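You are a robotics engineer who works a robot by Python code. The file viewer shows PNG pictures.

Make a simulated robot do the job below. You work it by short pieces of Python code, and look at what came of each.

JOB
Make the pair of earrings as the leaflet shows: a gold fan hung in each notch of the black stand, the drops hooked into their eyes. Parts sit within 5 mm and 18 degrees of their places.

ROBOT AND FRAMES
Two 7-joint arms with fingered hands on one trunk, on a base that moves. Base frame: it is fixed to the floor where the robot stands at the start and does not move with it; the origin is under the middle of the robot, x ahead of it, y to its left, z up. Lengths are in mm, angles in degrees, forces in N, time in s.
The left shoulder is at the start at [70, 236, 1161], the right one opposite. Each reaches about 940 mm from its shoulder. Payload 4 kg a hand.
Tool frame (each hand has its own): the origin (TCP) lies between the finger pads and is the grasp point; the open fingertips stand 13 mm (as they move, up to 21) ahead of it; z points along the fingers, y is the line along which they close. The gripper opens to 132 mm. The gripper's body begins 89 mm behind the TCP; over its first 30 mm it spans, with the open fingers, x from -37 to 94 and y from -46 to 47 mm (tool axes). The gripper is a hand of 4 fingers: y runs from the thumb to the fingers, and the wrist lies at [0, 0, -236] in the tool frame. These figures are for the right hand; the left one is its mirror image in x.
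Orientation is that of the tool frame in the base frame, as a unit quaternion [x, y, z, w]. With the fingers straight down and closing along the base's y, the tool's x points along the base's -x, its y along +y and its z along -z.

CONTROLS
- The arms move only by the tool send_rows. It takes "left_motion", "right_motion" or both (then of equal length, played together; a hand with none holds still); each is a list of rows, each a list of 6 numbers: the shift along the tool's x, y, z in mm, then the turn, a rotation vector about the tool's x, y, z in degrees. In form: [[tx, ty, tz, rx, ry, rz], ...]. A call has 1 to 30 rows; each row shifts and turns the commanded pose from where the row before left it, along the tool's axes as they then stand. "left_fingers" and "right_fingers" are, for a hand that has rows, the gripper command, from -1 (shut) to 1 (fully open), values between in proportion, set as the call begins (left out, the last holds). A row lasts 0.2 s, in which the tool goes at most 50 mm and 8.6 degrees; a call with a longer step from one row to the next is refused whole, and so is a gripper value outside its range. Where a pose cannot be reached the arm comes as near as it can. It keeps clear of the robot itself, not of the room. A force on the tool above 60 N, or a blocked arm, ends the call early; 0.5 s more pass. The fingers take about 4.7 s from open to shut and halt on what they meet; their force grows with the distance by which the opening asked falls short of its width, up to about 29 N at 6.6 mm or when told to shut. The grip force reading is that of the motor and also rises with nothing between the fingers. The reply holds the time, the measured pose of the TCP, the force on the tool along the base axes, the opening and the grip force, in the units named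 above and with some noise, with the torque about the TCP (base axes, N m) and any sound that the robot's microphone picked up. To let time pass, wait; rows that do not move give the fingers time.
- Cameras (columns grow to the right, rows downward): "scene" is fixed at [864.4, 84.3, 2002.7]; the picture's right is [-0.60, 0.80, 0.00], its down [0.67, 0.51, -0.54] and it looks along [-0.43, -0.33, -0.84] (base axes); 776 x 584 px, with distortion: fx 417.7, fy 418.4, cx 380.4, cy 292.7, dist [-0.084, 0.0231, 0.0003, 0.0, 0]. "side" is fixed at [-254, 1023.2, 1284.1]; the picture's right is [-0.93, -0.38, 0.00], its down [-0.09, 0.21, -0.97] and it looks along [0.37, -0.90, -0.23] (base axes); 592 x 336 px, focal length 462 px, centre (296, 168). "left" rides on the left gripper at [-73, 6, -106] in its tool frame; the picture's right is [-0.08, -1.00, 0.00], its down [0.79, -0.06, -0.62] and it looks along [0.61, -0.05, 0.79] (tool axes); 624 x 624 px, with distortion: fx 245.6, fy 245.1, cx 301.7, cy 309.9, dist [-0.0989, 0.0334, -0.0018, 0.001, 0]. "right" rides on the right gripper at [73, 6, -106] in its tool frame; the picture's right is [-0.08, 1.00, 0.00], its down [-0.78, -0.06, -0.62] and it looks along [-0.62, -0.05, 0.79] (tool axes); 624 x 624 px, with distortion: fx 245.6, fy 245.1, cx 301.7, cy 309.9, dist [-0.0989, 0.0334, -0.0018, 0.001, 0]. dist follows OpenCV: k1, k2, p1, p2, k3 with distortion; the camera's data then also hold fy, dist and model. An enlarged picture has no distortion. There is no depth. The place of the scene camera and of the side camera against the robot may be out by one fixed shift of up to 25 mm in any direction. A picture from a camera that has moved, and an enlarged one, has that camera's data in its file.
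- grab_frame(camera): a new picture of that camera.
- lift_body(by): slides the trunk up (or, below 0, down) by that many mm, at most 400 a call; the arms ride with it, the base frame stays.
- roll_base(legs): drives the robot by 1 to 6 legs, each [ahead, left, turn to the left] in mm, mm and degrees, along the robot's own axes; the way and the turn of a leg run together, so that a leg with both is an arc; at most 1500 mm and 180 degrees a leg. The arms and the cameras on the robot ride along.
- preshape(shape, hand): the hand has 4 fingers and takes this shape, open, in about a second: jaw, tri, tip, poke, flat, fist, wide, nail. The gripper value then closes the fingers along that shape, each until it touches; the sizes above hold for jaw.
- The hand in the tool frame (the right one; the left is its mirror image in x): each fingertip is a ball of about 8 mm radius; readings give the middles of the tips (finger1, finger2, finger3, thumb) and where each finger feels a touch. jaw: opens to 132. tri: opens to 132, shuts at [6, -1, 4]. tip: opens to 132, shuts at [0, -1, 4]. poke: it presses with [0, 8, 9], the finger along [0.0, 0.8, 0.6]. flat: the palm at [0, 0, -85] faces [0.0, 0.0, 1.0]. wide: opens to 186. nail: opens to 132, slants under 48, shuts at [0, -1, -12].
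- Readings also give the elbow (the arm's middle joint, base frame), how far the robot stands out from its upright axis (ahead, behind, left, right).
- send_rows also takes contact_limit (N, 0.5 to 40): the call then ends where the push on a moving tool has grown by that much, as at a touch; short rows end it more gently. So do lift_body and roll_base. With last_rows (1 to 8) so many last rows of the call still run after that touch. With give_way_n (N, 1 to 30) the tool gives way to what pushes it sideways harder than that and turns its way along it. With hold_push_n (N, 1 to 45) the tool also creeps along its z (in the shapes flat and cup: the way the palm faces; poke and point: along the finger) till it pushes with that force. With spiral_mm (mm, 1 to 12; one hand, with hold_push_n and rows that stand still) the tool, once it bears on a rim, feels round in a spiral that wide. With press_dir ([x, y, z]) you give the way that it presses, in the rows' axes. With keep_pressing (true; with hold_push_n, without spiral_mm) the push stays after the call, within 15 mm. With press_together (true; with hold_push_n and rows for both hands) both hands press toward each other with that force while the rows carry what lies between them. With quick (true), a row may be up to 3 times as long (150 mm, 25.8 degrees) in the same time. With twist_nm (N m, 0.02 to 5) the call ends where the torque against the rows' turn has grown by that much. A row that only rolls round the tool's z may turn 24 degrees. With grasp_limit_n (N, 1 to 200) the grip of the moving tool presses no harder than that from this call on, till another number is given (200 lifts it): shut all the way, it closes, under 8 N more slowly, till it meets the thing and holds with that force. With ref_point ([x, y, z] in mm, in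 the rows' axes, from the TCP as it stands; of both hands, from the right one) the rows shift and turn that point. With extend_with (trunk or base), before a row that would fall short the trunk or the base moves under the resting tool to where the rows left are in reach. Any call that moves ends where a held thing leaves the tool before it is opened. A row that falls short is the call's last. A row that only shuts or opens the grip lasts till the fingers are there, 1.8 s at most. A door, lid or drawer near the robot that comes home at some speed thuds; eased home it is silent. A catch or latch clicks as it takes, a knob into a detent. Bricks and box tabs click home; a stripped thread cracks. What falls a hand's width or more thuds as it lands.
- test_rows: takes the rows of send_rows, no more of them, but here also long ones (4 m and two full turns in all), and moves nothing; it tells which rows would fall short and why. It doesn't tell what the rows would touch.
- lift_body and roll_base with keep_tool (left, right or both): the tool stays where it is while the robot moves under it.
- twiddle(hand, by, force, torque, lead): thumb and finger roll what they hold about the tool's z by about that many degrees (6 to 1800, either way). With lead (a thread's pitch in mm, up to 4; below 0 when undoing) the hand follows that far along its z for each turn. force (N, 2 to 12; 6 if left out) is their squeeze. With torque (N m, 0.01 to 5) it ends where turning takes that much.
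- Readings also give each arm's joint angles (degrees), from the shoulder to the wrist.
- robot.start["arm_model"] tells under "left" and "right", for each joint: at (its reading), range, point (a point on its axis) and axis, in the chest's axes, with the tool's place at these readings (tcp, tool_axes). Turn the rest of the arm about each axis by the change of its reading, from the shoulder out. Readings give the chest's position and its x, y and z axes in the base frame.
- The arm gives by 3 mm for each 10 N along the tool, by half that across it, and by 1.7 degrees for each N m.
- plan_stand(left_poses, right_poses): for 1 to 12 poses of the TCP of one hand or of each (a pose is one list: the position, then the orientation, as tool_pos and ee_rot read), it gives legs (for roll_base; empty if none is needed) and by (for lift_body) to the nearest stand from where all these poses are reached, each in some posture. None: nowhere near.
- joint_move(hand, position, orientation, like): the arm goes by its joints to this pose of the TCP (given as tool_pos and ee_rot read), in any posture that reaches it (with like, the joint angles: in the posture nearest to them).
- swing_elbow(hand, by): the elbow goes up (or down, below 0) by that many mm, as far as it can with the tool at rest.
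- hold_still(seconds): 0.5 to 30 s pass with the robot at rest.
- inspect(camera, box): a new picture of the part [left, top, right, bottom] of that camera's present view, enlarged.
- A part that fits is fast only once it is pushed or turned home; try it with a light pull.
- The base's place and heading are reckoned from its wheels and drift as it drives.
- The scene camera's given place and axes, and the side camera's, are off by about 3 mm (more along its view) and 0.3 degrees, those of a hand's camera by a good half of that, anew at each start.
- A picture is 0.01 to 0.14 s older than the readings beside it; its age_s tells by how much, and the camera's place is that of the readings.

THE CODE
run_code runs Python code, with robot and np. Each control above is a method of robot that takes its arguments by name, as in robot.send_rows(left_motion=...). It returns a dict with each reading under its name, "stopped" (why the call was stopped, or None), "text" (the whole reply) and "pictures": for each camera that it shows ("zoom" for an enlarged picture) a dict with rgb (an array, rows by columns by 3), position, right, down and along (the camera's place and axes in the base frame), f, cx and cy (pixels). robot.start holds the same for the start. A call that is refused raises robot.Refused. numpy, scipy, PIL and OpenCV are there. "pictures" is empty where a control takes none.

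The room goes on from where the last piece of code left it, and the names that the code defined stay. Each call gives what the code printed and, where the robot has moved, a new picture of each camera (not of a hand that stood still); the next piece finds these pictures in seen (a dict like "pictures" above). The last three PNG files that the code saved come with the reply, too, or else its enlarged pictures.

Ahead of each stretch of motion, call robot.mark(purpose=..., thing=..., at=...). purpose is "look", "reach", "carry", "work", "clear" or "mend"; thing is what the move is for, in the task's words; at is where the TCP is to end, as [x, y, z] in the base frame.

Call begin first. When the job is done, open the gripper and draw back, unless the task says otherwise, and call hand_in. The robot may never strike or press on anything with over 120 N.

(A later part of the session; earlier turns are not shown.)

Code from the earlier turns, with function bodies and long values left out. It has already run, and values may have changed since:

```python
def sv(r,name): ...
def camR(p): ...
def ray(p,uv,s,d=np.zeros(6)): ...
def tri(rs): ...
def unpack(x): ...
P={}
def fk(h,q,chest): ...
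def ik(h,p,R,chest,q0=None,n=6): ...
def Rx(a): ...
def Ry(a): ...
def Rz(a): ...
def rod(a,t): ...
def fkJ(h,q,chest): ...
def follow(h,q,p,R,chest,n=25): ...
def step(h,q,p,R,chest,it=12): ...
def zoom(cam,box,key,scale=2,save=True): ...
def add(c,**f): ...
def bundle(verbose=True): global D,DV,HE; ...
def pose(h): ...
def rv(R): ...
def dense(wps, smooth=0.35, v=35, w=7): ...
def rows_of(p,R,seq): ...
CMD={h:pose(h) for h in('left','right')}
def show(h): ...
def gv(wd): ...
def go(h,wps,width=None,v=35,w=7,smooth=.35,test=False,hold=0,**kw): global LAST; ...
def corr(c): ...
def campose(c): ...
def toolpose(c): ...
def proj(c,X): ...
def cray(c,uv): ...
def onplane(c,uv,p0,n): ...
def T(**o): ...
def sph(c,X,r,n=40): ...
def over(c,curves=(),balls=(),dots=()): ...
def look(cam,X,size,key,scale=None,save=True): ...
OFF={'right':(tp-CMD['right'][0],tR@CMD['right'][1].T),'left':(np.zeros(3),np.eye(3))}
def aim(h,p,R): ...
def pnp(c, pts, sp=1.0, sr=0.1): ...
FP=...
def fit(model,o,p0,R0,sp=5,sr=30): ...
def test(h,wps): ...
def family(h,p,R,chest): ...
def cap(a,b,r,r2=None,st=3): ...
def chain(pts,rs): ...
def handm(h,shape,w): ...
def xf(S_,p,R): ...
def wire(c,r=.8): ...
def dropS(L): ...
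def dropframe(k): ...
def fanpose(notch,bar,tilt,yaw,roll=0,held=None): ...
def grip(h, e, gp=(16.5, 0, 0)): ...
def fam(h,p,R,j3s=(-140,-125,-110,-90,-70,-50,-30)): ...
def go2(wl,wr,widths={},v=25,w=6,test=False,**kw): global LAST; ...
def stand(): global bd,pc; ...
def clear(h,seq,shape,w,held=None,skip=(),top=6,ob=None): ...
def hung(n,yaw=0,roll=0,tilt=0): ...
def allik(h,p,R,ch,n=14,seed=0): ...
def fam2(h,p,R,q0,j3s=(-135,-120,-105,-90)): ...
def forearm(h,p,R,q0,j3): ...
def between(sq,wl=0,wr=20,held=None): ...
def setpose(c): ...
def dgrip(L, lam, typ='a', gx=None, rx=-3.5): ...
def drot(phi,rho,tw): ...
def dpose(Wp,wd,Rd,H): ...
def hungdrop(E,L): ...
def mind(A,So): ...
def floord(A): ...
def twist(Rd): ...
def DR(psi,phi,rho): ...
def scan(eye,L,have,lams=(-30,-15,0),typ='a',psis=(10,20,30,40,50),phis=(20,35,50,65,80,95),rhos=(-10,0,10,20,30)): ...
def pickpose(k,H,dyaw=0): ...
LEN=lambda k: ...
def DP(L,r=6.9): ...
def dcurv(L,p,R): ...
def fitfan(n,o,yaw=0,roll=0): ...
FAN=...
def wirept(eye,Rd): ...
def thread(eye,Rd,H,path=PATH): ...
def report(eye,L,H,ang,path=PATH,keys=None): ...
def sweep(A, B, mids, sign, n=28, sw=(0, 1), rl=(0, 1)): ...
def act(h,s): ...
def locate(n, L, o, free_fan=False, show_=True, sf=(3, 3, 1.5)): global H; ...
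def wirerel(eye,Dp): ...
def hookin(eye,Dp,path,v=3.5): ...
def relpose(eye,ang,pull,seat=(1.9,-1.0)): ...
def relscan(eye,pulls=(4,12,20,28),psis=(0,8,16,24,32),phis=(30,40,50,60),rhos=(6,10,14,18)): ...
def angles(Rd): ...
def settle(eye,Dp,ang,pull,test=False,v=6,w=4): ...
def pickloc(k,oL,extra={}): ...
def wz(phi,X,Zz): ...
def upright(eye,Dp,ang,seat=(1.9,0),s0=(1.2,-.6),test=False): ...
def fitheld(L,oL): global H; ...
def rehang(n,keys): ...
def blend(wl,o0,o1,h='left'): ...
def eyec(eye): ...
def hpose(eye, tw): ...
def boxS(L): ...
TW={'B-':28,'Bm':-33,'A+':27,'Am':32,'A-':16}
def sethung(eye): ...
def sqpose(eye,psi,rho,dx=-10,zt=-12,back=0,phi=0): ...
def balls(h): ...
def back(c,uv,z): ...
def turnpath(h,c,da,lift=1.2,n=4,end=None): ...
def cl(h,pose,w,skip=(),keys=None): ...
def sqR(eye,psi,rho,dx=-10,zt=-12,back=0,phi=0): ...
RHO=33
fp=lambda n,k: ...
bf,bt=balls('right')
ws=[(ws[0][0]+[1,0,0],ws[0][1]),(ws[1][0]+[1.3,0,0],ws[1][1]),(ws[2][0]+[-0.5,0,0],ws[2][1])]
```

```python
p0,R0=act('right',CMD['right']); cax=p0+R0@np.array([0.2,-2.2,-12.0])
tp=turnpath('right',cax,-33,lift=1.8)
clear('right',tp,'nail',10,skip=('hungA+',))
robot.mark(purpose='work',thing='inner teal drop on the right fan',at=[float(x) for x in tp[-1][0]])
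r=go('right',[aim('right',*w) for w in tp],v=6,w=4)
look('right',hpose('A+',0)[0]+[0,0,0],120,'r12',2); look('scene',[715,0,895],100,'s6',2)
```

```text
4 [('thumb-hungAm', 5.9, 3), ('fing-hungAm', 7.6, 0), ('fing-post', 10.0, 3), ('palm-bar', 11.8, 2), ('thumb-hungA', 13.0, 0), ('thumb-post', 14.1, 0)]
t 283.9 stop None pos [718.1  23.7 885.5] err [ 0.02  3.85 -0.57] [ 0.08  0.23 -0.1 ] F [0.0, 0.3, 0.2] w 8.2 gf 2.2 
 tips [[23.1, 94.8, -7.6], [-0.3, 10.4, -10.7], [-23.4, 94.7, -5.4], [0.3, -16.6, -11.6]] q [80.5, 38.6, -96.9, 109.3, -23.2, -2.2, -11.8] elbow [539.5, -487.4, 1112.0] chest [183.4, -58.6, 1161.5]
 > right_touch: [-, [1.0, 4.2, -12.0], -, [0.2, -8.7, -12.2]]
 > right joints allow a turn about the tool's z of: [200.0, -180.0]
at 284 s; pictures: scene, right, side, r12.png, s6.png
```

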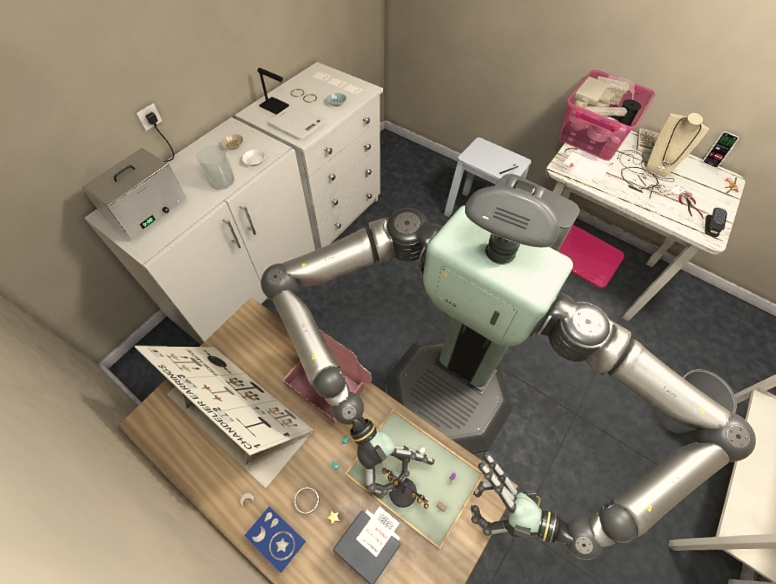

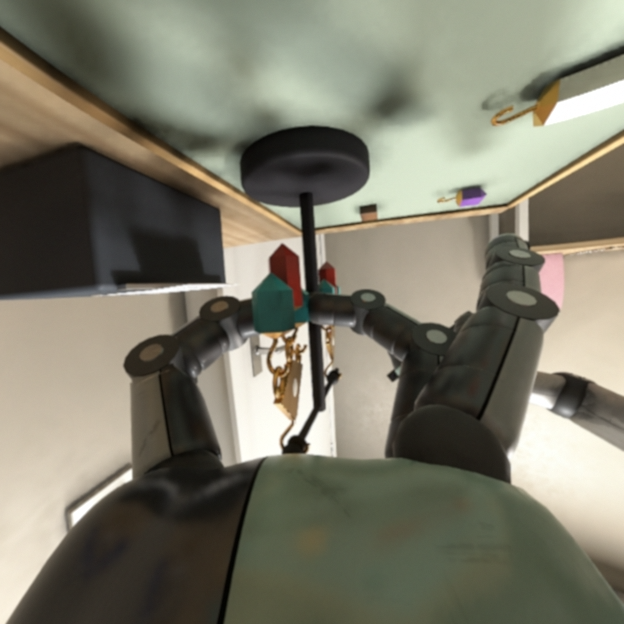

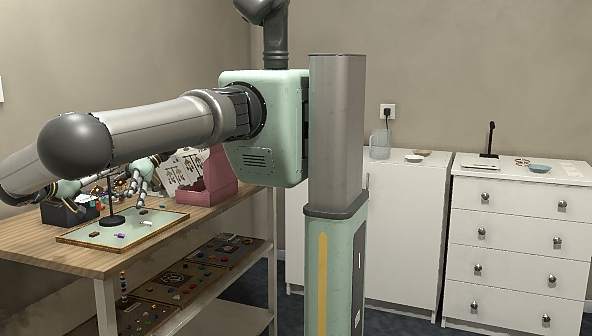

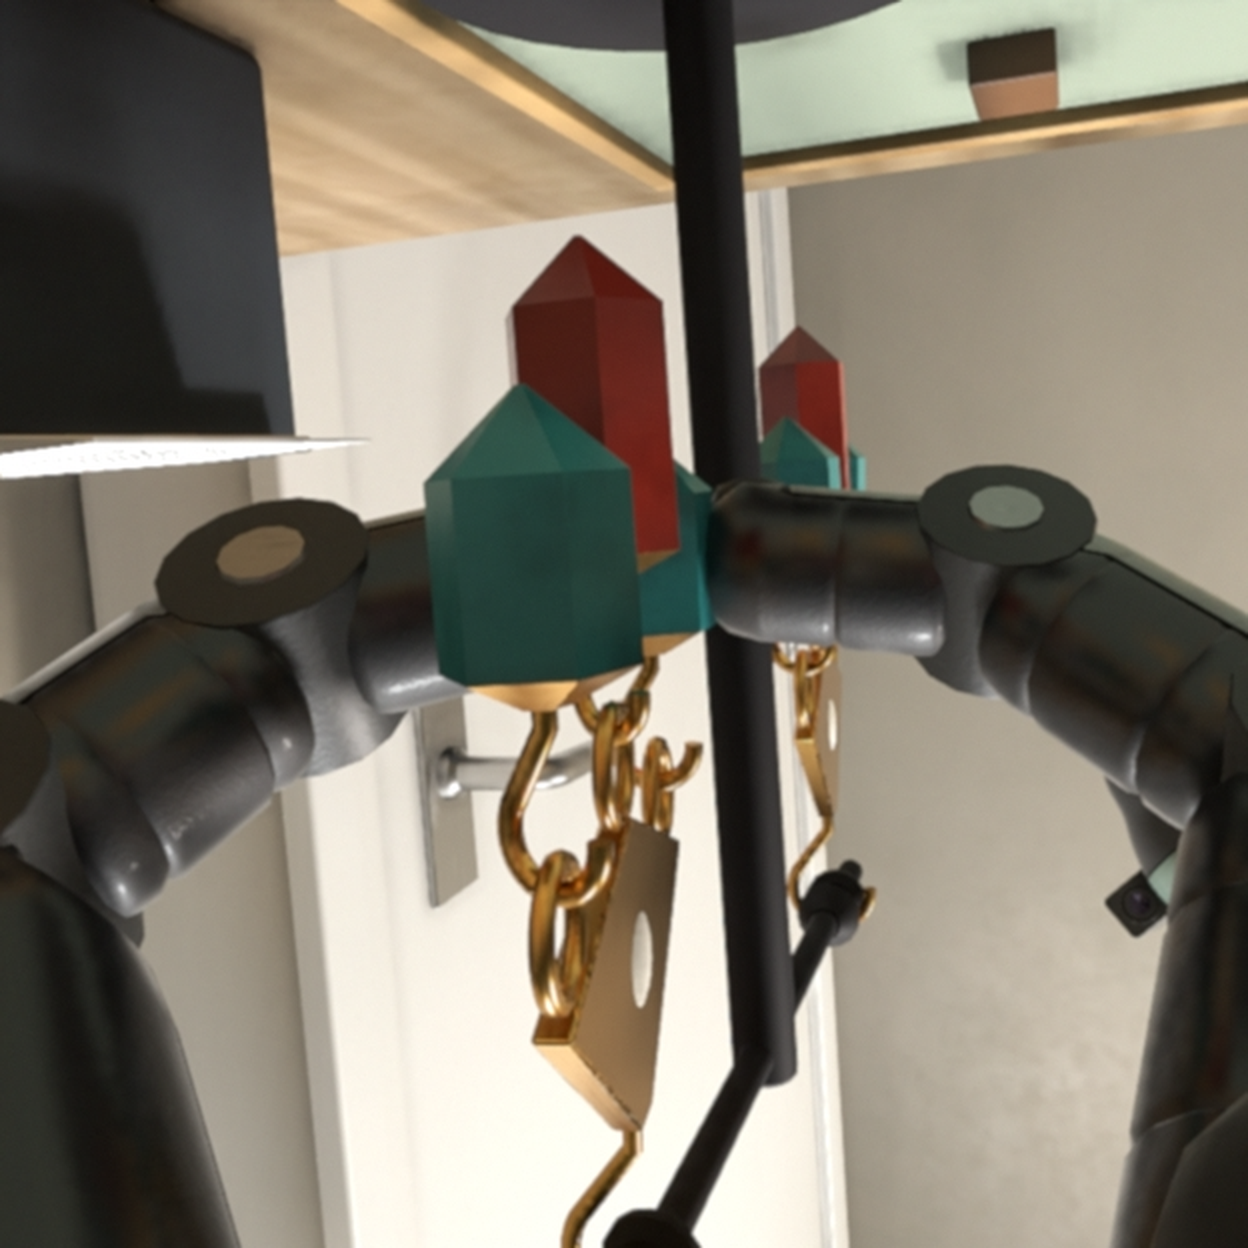

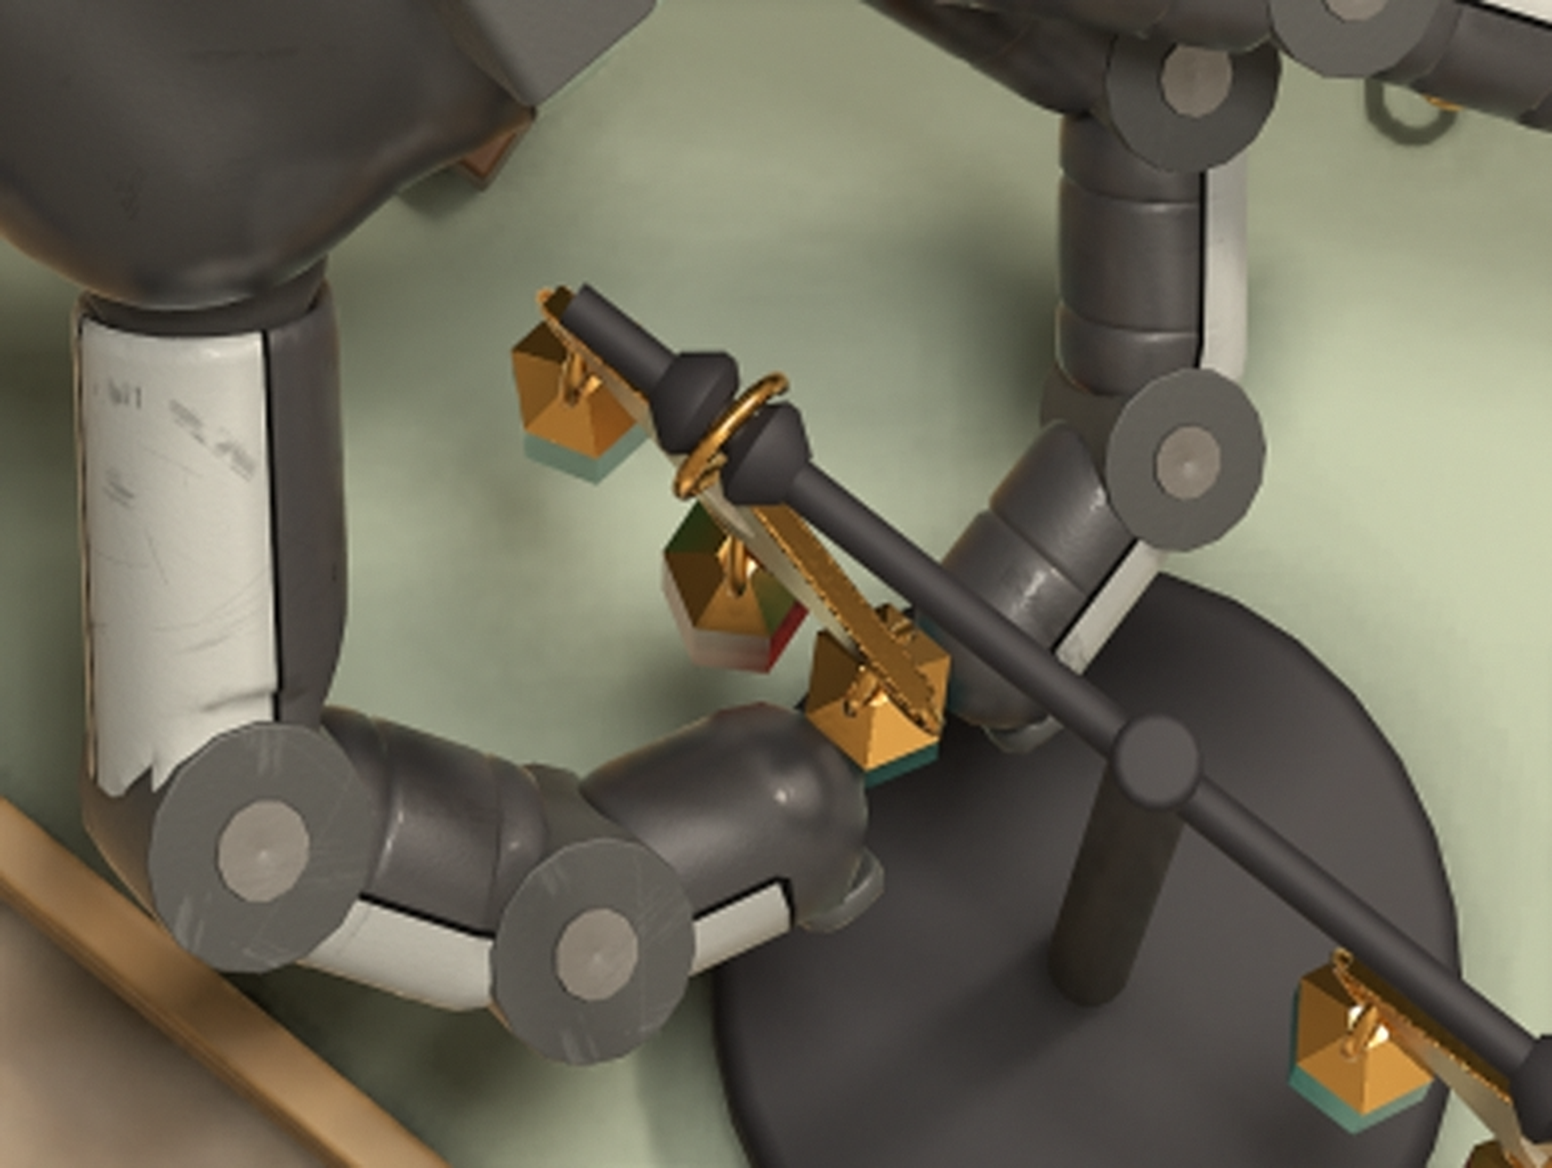

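```python
c0=CMD['right']
robot.mark(purpose='clear',thing='inner teal drop on the right fan',at=[float(x) for x in c0[0]+[0,0,-1.2]])
r=go('right',[(c0[0]+[0.3,0,-1.2],c0[1])],width=28,v=2,hold=2)
TW['A+']=-3; sethung('A+')
A0=act('right',CMD['right'])
w1=sqR('A+',0,RHO,back=9,dx=-13); w1=(w1[0]+[-0.5,0,0],w1[1]); w2=sqR('Am',17,RHO,dx=-13); w2=(w2[0]+[0.3,-0.8,0],w2[1])
clear('right',dense([A0,w1,w2],v=2,w=2),'nail',27.5); print(cl('right',w2,10,skip=('hungAm',))[:4])
look('scene',[715,0,895],100,'s6',2)
```

```text
t 286.1 stop None pos [719.7  23.6 884.9] err [1.32 3.75 0.03] [0.13 0.32 0.03] F [0.9, -0.3, 0.0] w 27.2 gf 0.0 
 tips [[22.8, 102.0, -12.2], [-0.2, 21.5, -9.5], [-22.9, 103.1, -12.2], [0.1, -24.1, -11.5]] q [80.3, 38.5, -97.0, 109.1, -23.1, -2.1, -12.0] elbow [539.4, -488.1, 1107.6] chest [183.5, -58.6, 1161.5]
 > left_mean force: [-0.35, 0.11, 0.28]
 > right_mean force: [0.19, 0.19, 0.12]
 > right joints allow a turn about the tool's z of: [200.0, -180.0]
17 [('thumb-hungAm', 5.0, 16), ('fing-hungAm', 5.2, 11), ('thumb-hungA+', 5.2, 16), ('fing-hungA-', 6.9, 16), ('fing-hungA+', 8.5, 0), ('palm-bar', 13.3, 0)]
[(1.9, 'thumb-hungA+'), (2.8, 'fing-hungA-'), (9.4, 'thumb-hungA-'), (12.7, 'fing-hungA+')]
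at 286 s; pictures: scene, right, side, s6.png
```

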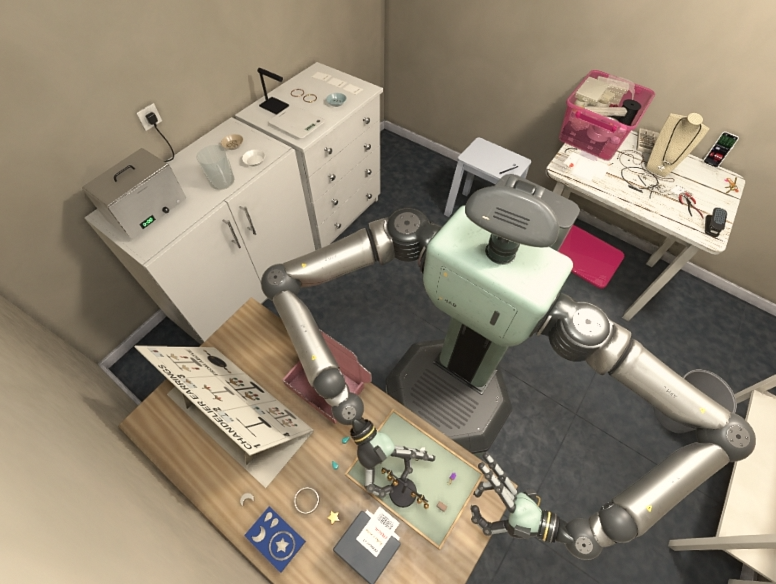

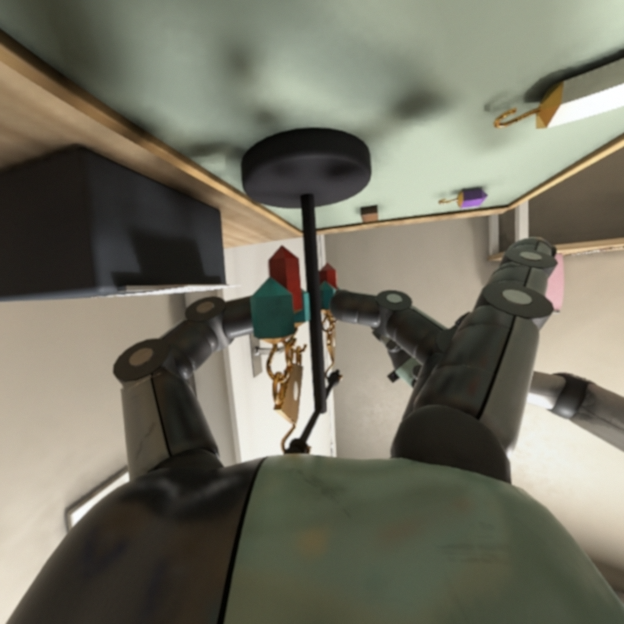

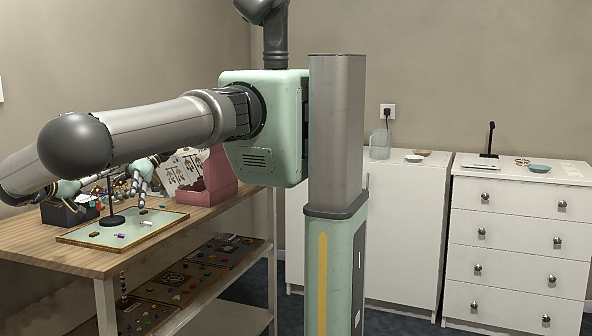

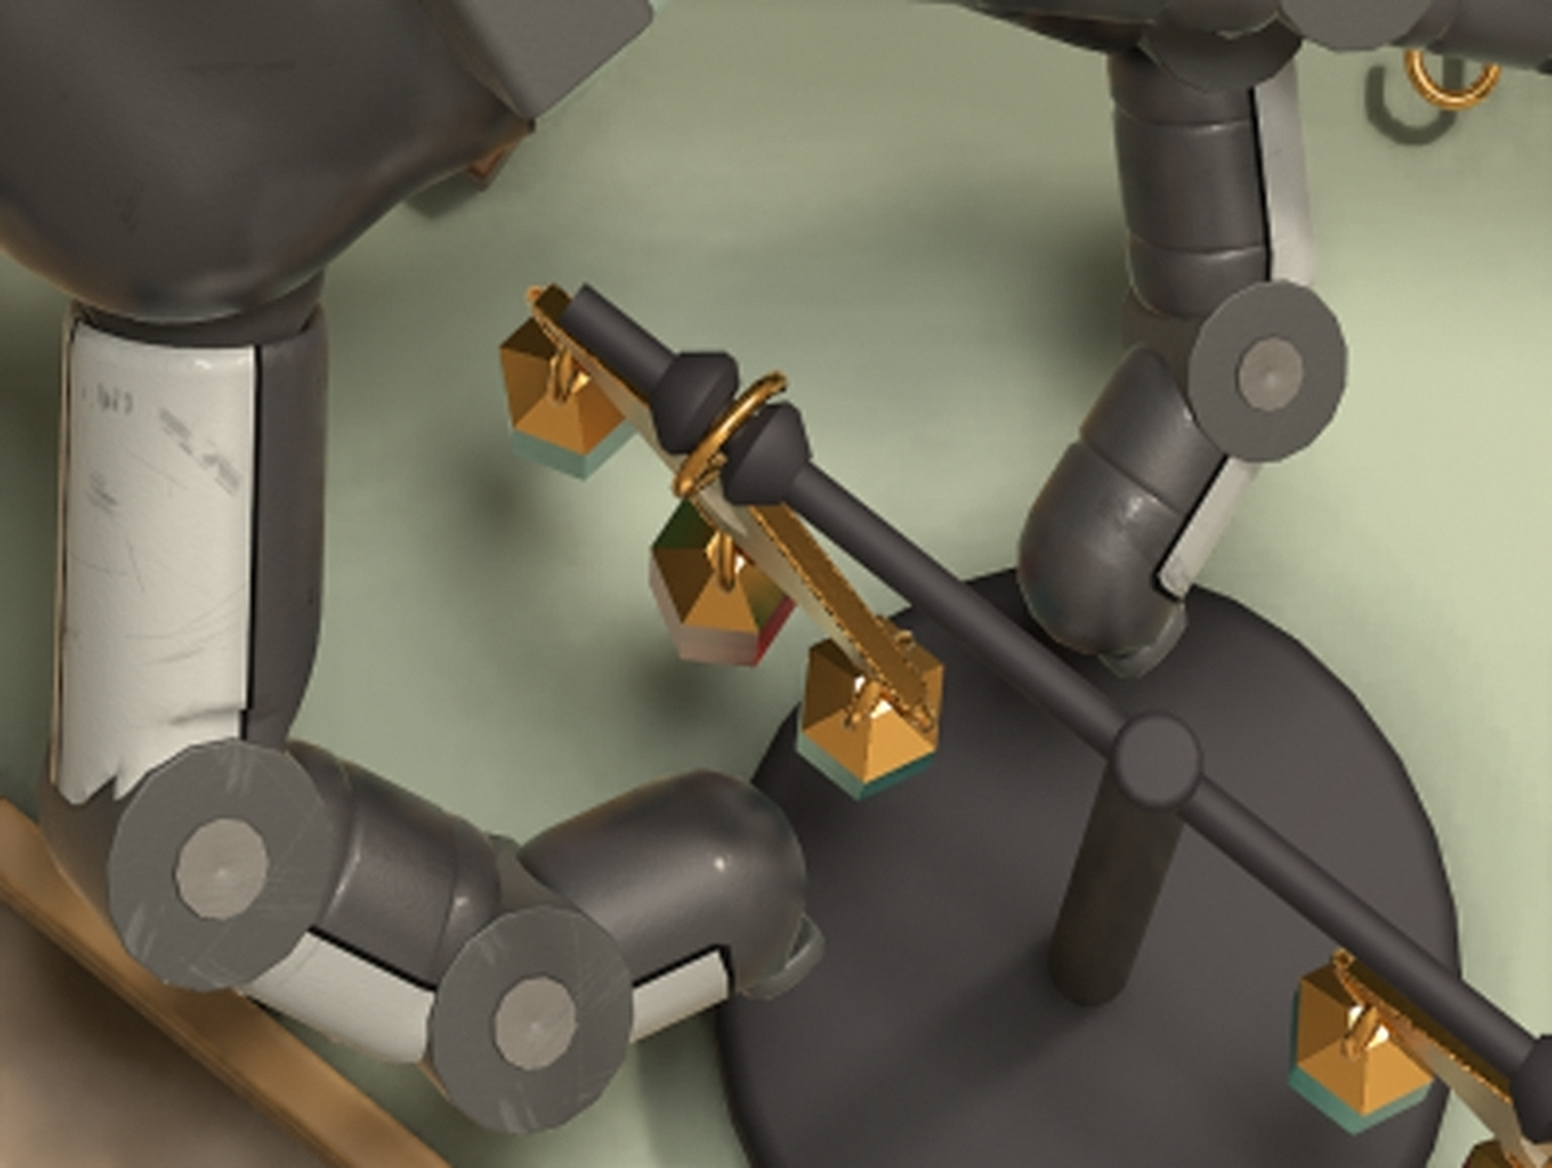

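```python
q=[80,38,-97,109,-23,-2,-12]
print(forearm('right',*act('right',CMD['right']),q,-97))
for rho in (36,40):
  for psi in (15,-22):
    w=sqR('Am',psi,rho,dx=-17); print(rho,psi,forearm('right',*w,q,-96)[1],cl('right',w,10,skip=('hungAm',))[:4])
w1=sqR('A+',-1,36,back=9,dx=-16); w1=(w1[0]+[-0.5,0,0],w1[1]); w2=sqR('Am',15,40,dx=-18); w2=(w2[0]+[0.8,-0.8,0],w2[1])
clear('right',dense([A0,w1,w2],v=2,w=2),'nail',27.2)
```

```text
([80, 38, -97, 108, -23, -2, -13], {'pink': 35, 'leaf': 150})
36 15 {'pink': 61, 'leaf': 75} [(2.4, 'thumb-hungA+'), (4.9, 'fing-hungA-'), (10.2, 'thumb-hungA-'), (12.6, 'fing-hungA+')]
36 -22 {'pink': 24, 'leaf': 161} [(4.2, 'thumb-hungA-'), (5.4, 'fing-hungA+'), (9.8, 'thumb-hungA+'), (14.6, 'fing-hungA-')]
40 15 {'pink': 70, 'leaf': 87} [(2.4, 'thumb-hungA+'), (4.9, 'fing-hungA-'), (10.2, 'thumb-hungA-'), (12.7, 'fing-hungA+')]
40 -22 {'pink': 40, 'leaf': 168} [(4.2, 'thumb-hungA-'), (5.5, 'fing-hungA+'), (9.8, 'thumb-hungA+'), (14.6, 'fing-hungA-')]
17 [('fing-hungAm', 4.9, 11), ('thumb-hungAm', 5.1, 16), ('thumb-hungA+', 5.3, 0), ('fing-hungA+', 8.3, 0), ('fing-hungA-', 8.4, 16), ('palm-bar', 13.1, 0)]
at 286 s; pictures: none, as the robot has not moved
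```

```python
w1=(w1[0]+[-0.7,0,0],w1[1]); w2=(w2[0]+[-0.5,0,0],w2[1])
robot.mark(purpose='reach',thing='red drop on the right fan',at=[float(x) for x in w2[0]])
r=go('right',[aim('right',*w1),aim('right',*w2)],v=6,w=4.5)
look('right',hpose('Am',0)[0]+[0,0,-5],120,'r12',2); look('scene',[715,0,895],100,'s6',2)
```

```text
t 288.2 stop None pos [712.7   1.8 867.3] err [ 1.9   4.63 -0.79] [ 0.1   0.06 -0.01] F [0.5, 0.1, 0.5] w 27.3 gf 0.0 
 tips [[22.8, 102.0, -12.2], [-0.2, 21.5, -9.5], [-22.9, 103.1, -12.2], [0.1, -24.1, -11.5]] q [89.0, 29.5, -103.6, 89.0, -35.7, 32.6, -33.4] elbow [568.1, -440.6, 1149.3] chest [183.8, -58.4, 1161.5]
 > right joints allow a turn about the tool's z of: [230.0, -160.0]
at 288 s; pictures: scene, right, side, r12.png, s6.png
```

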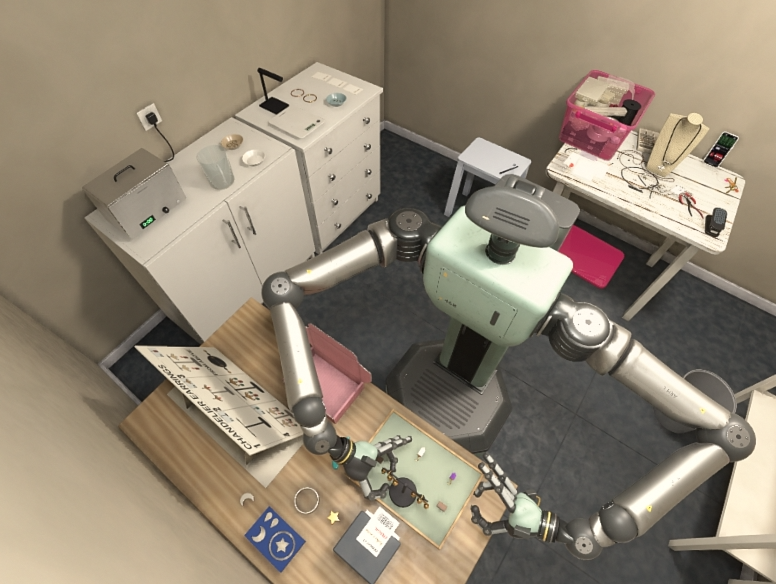

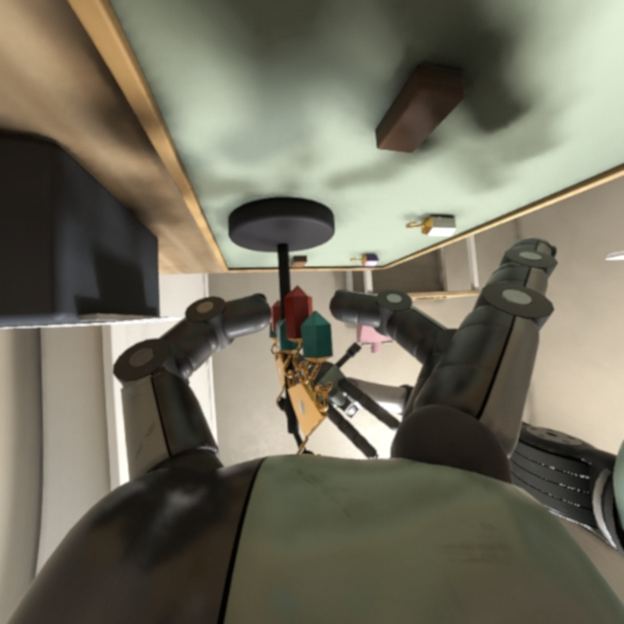

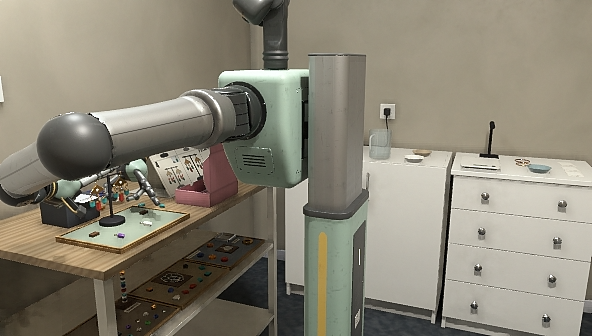

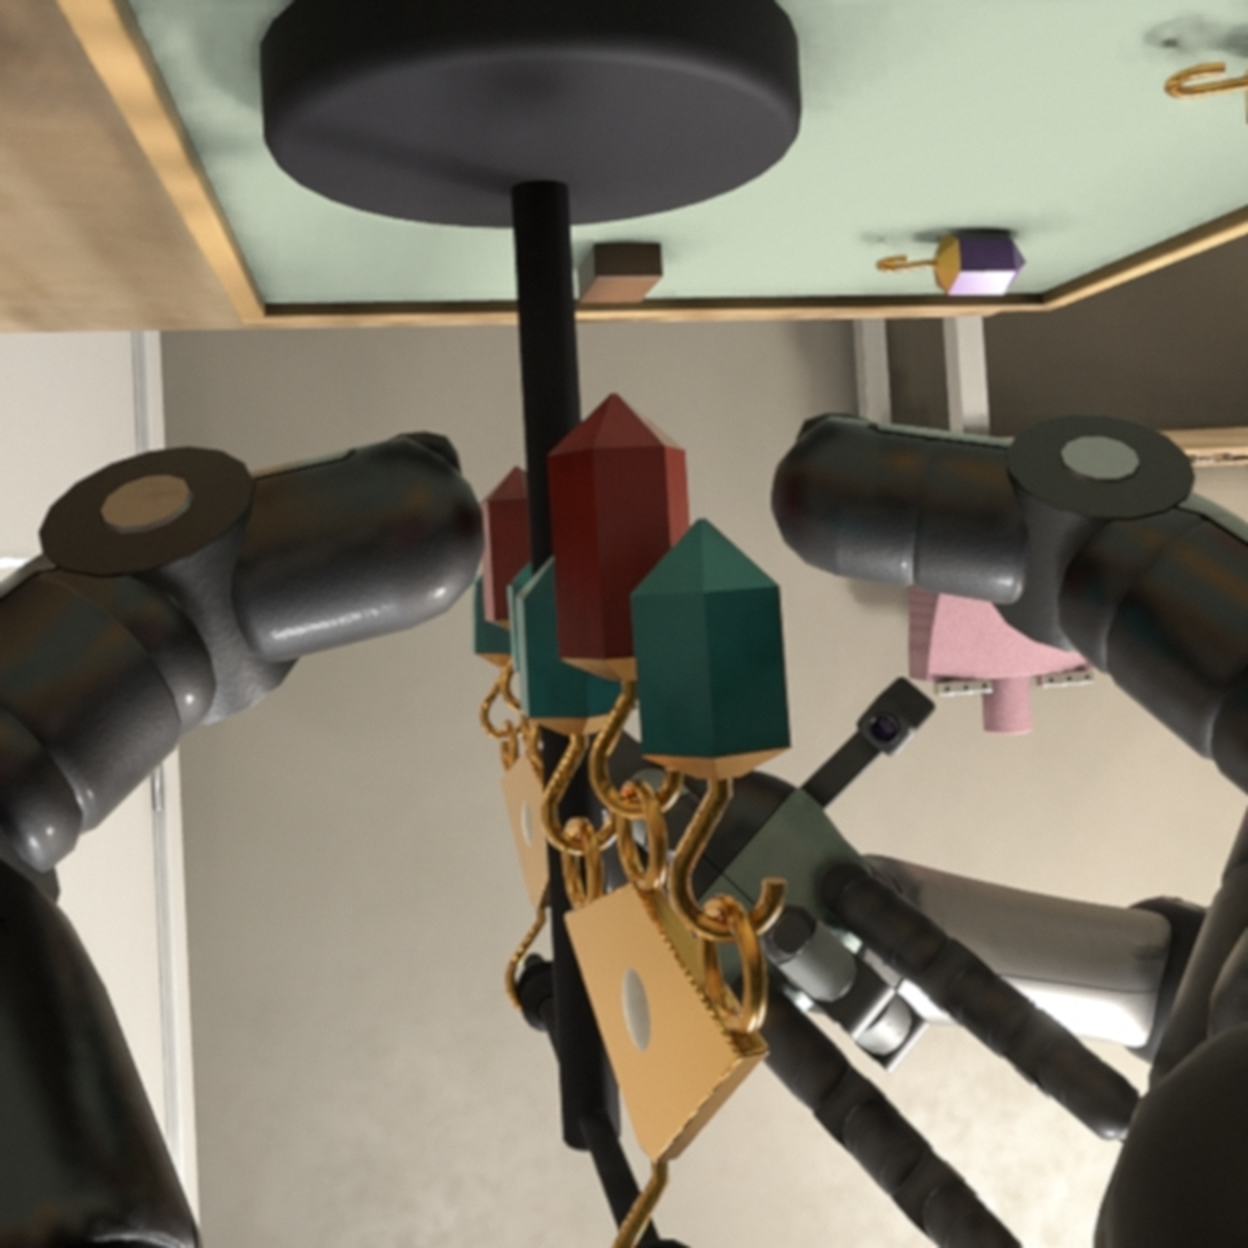

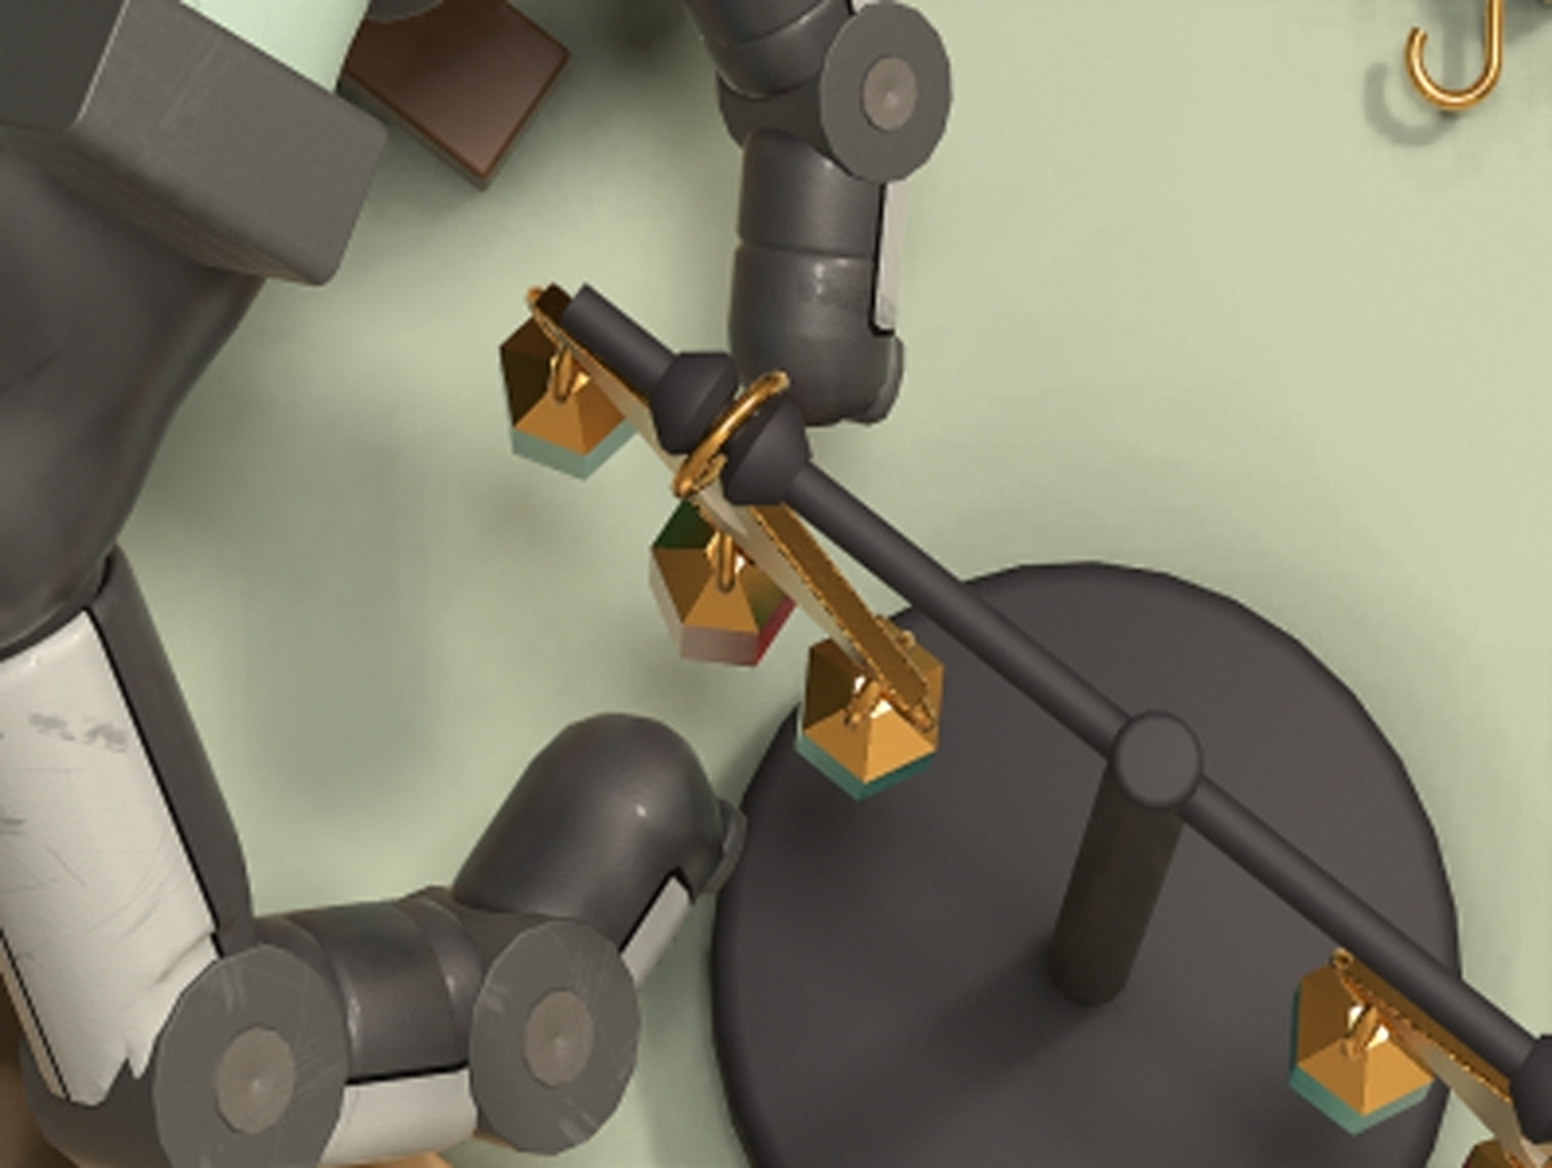

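```python
r=go('right',[CMD['right']],width=0,hold=4,grasp_limit_n=2)
look('right',hpose('Am',0)[0]+[0,0,-5],120,'r12',2); look('scene',[715,0,895],100,'s6',2)
```

```text
t 290.3 stop None pos [712.2  -0.2 867.7] err [ 1.4   2.63 -0.39] [ 0.09  0.13 -0.16] F [0.4, 0.3, 0.5] w 8.1 gf 2.1 
 tips [[22.9, 94.8, -5.6], [-0.2, 10.8, -11.0], [-23.0, 95.6, -7.1], [0.2, -16.3, -11.6]] q [89.0, 29.6, -103.5, 89.2, -35.7, 32.4, -33.3] elbow [567.7, -438.8, 1148.3] chest [183.8, -58.5, 1161.5]
 > left_mean force: [-0.11, 0.14, 0.02]
 > right_mean force: [-0.02, -0.04, -0.03]
 > right_touch: [-, [0.8, 5.3, -10.6], -, [-1.4, -7.6, -11.5]]
 > right joints allow a turn about the tool's z of: [230.0, -160.0]
at 290 s; pictures: scene, right, side, r12.png, s6.png
```

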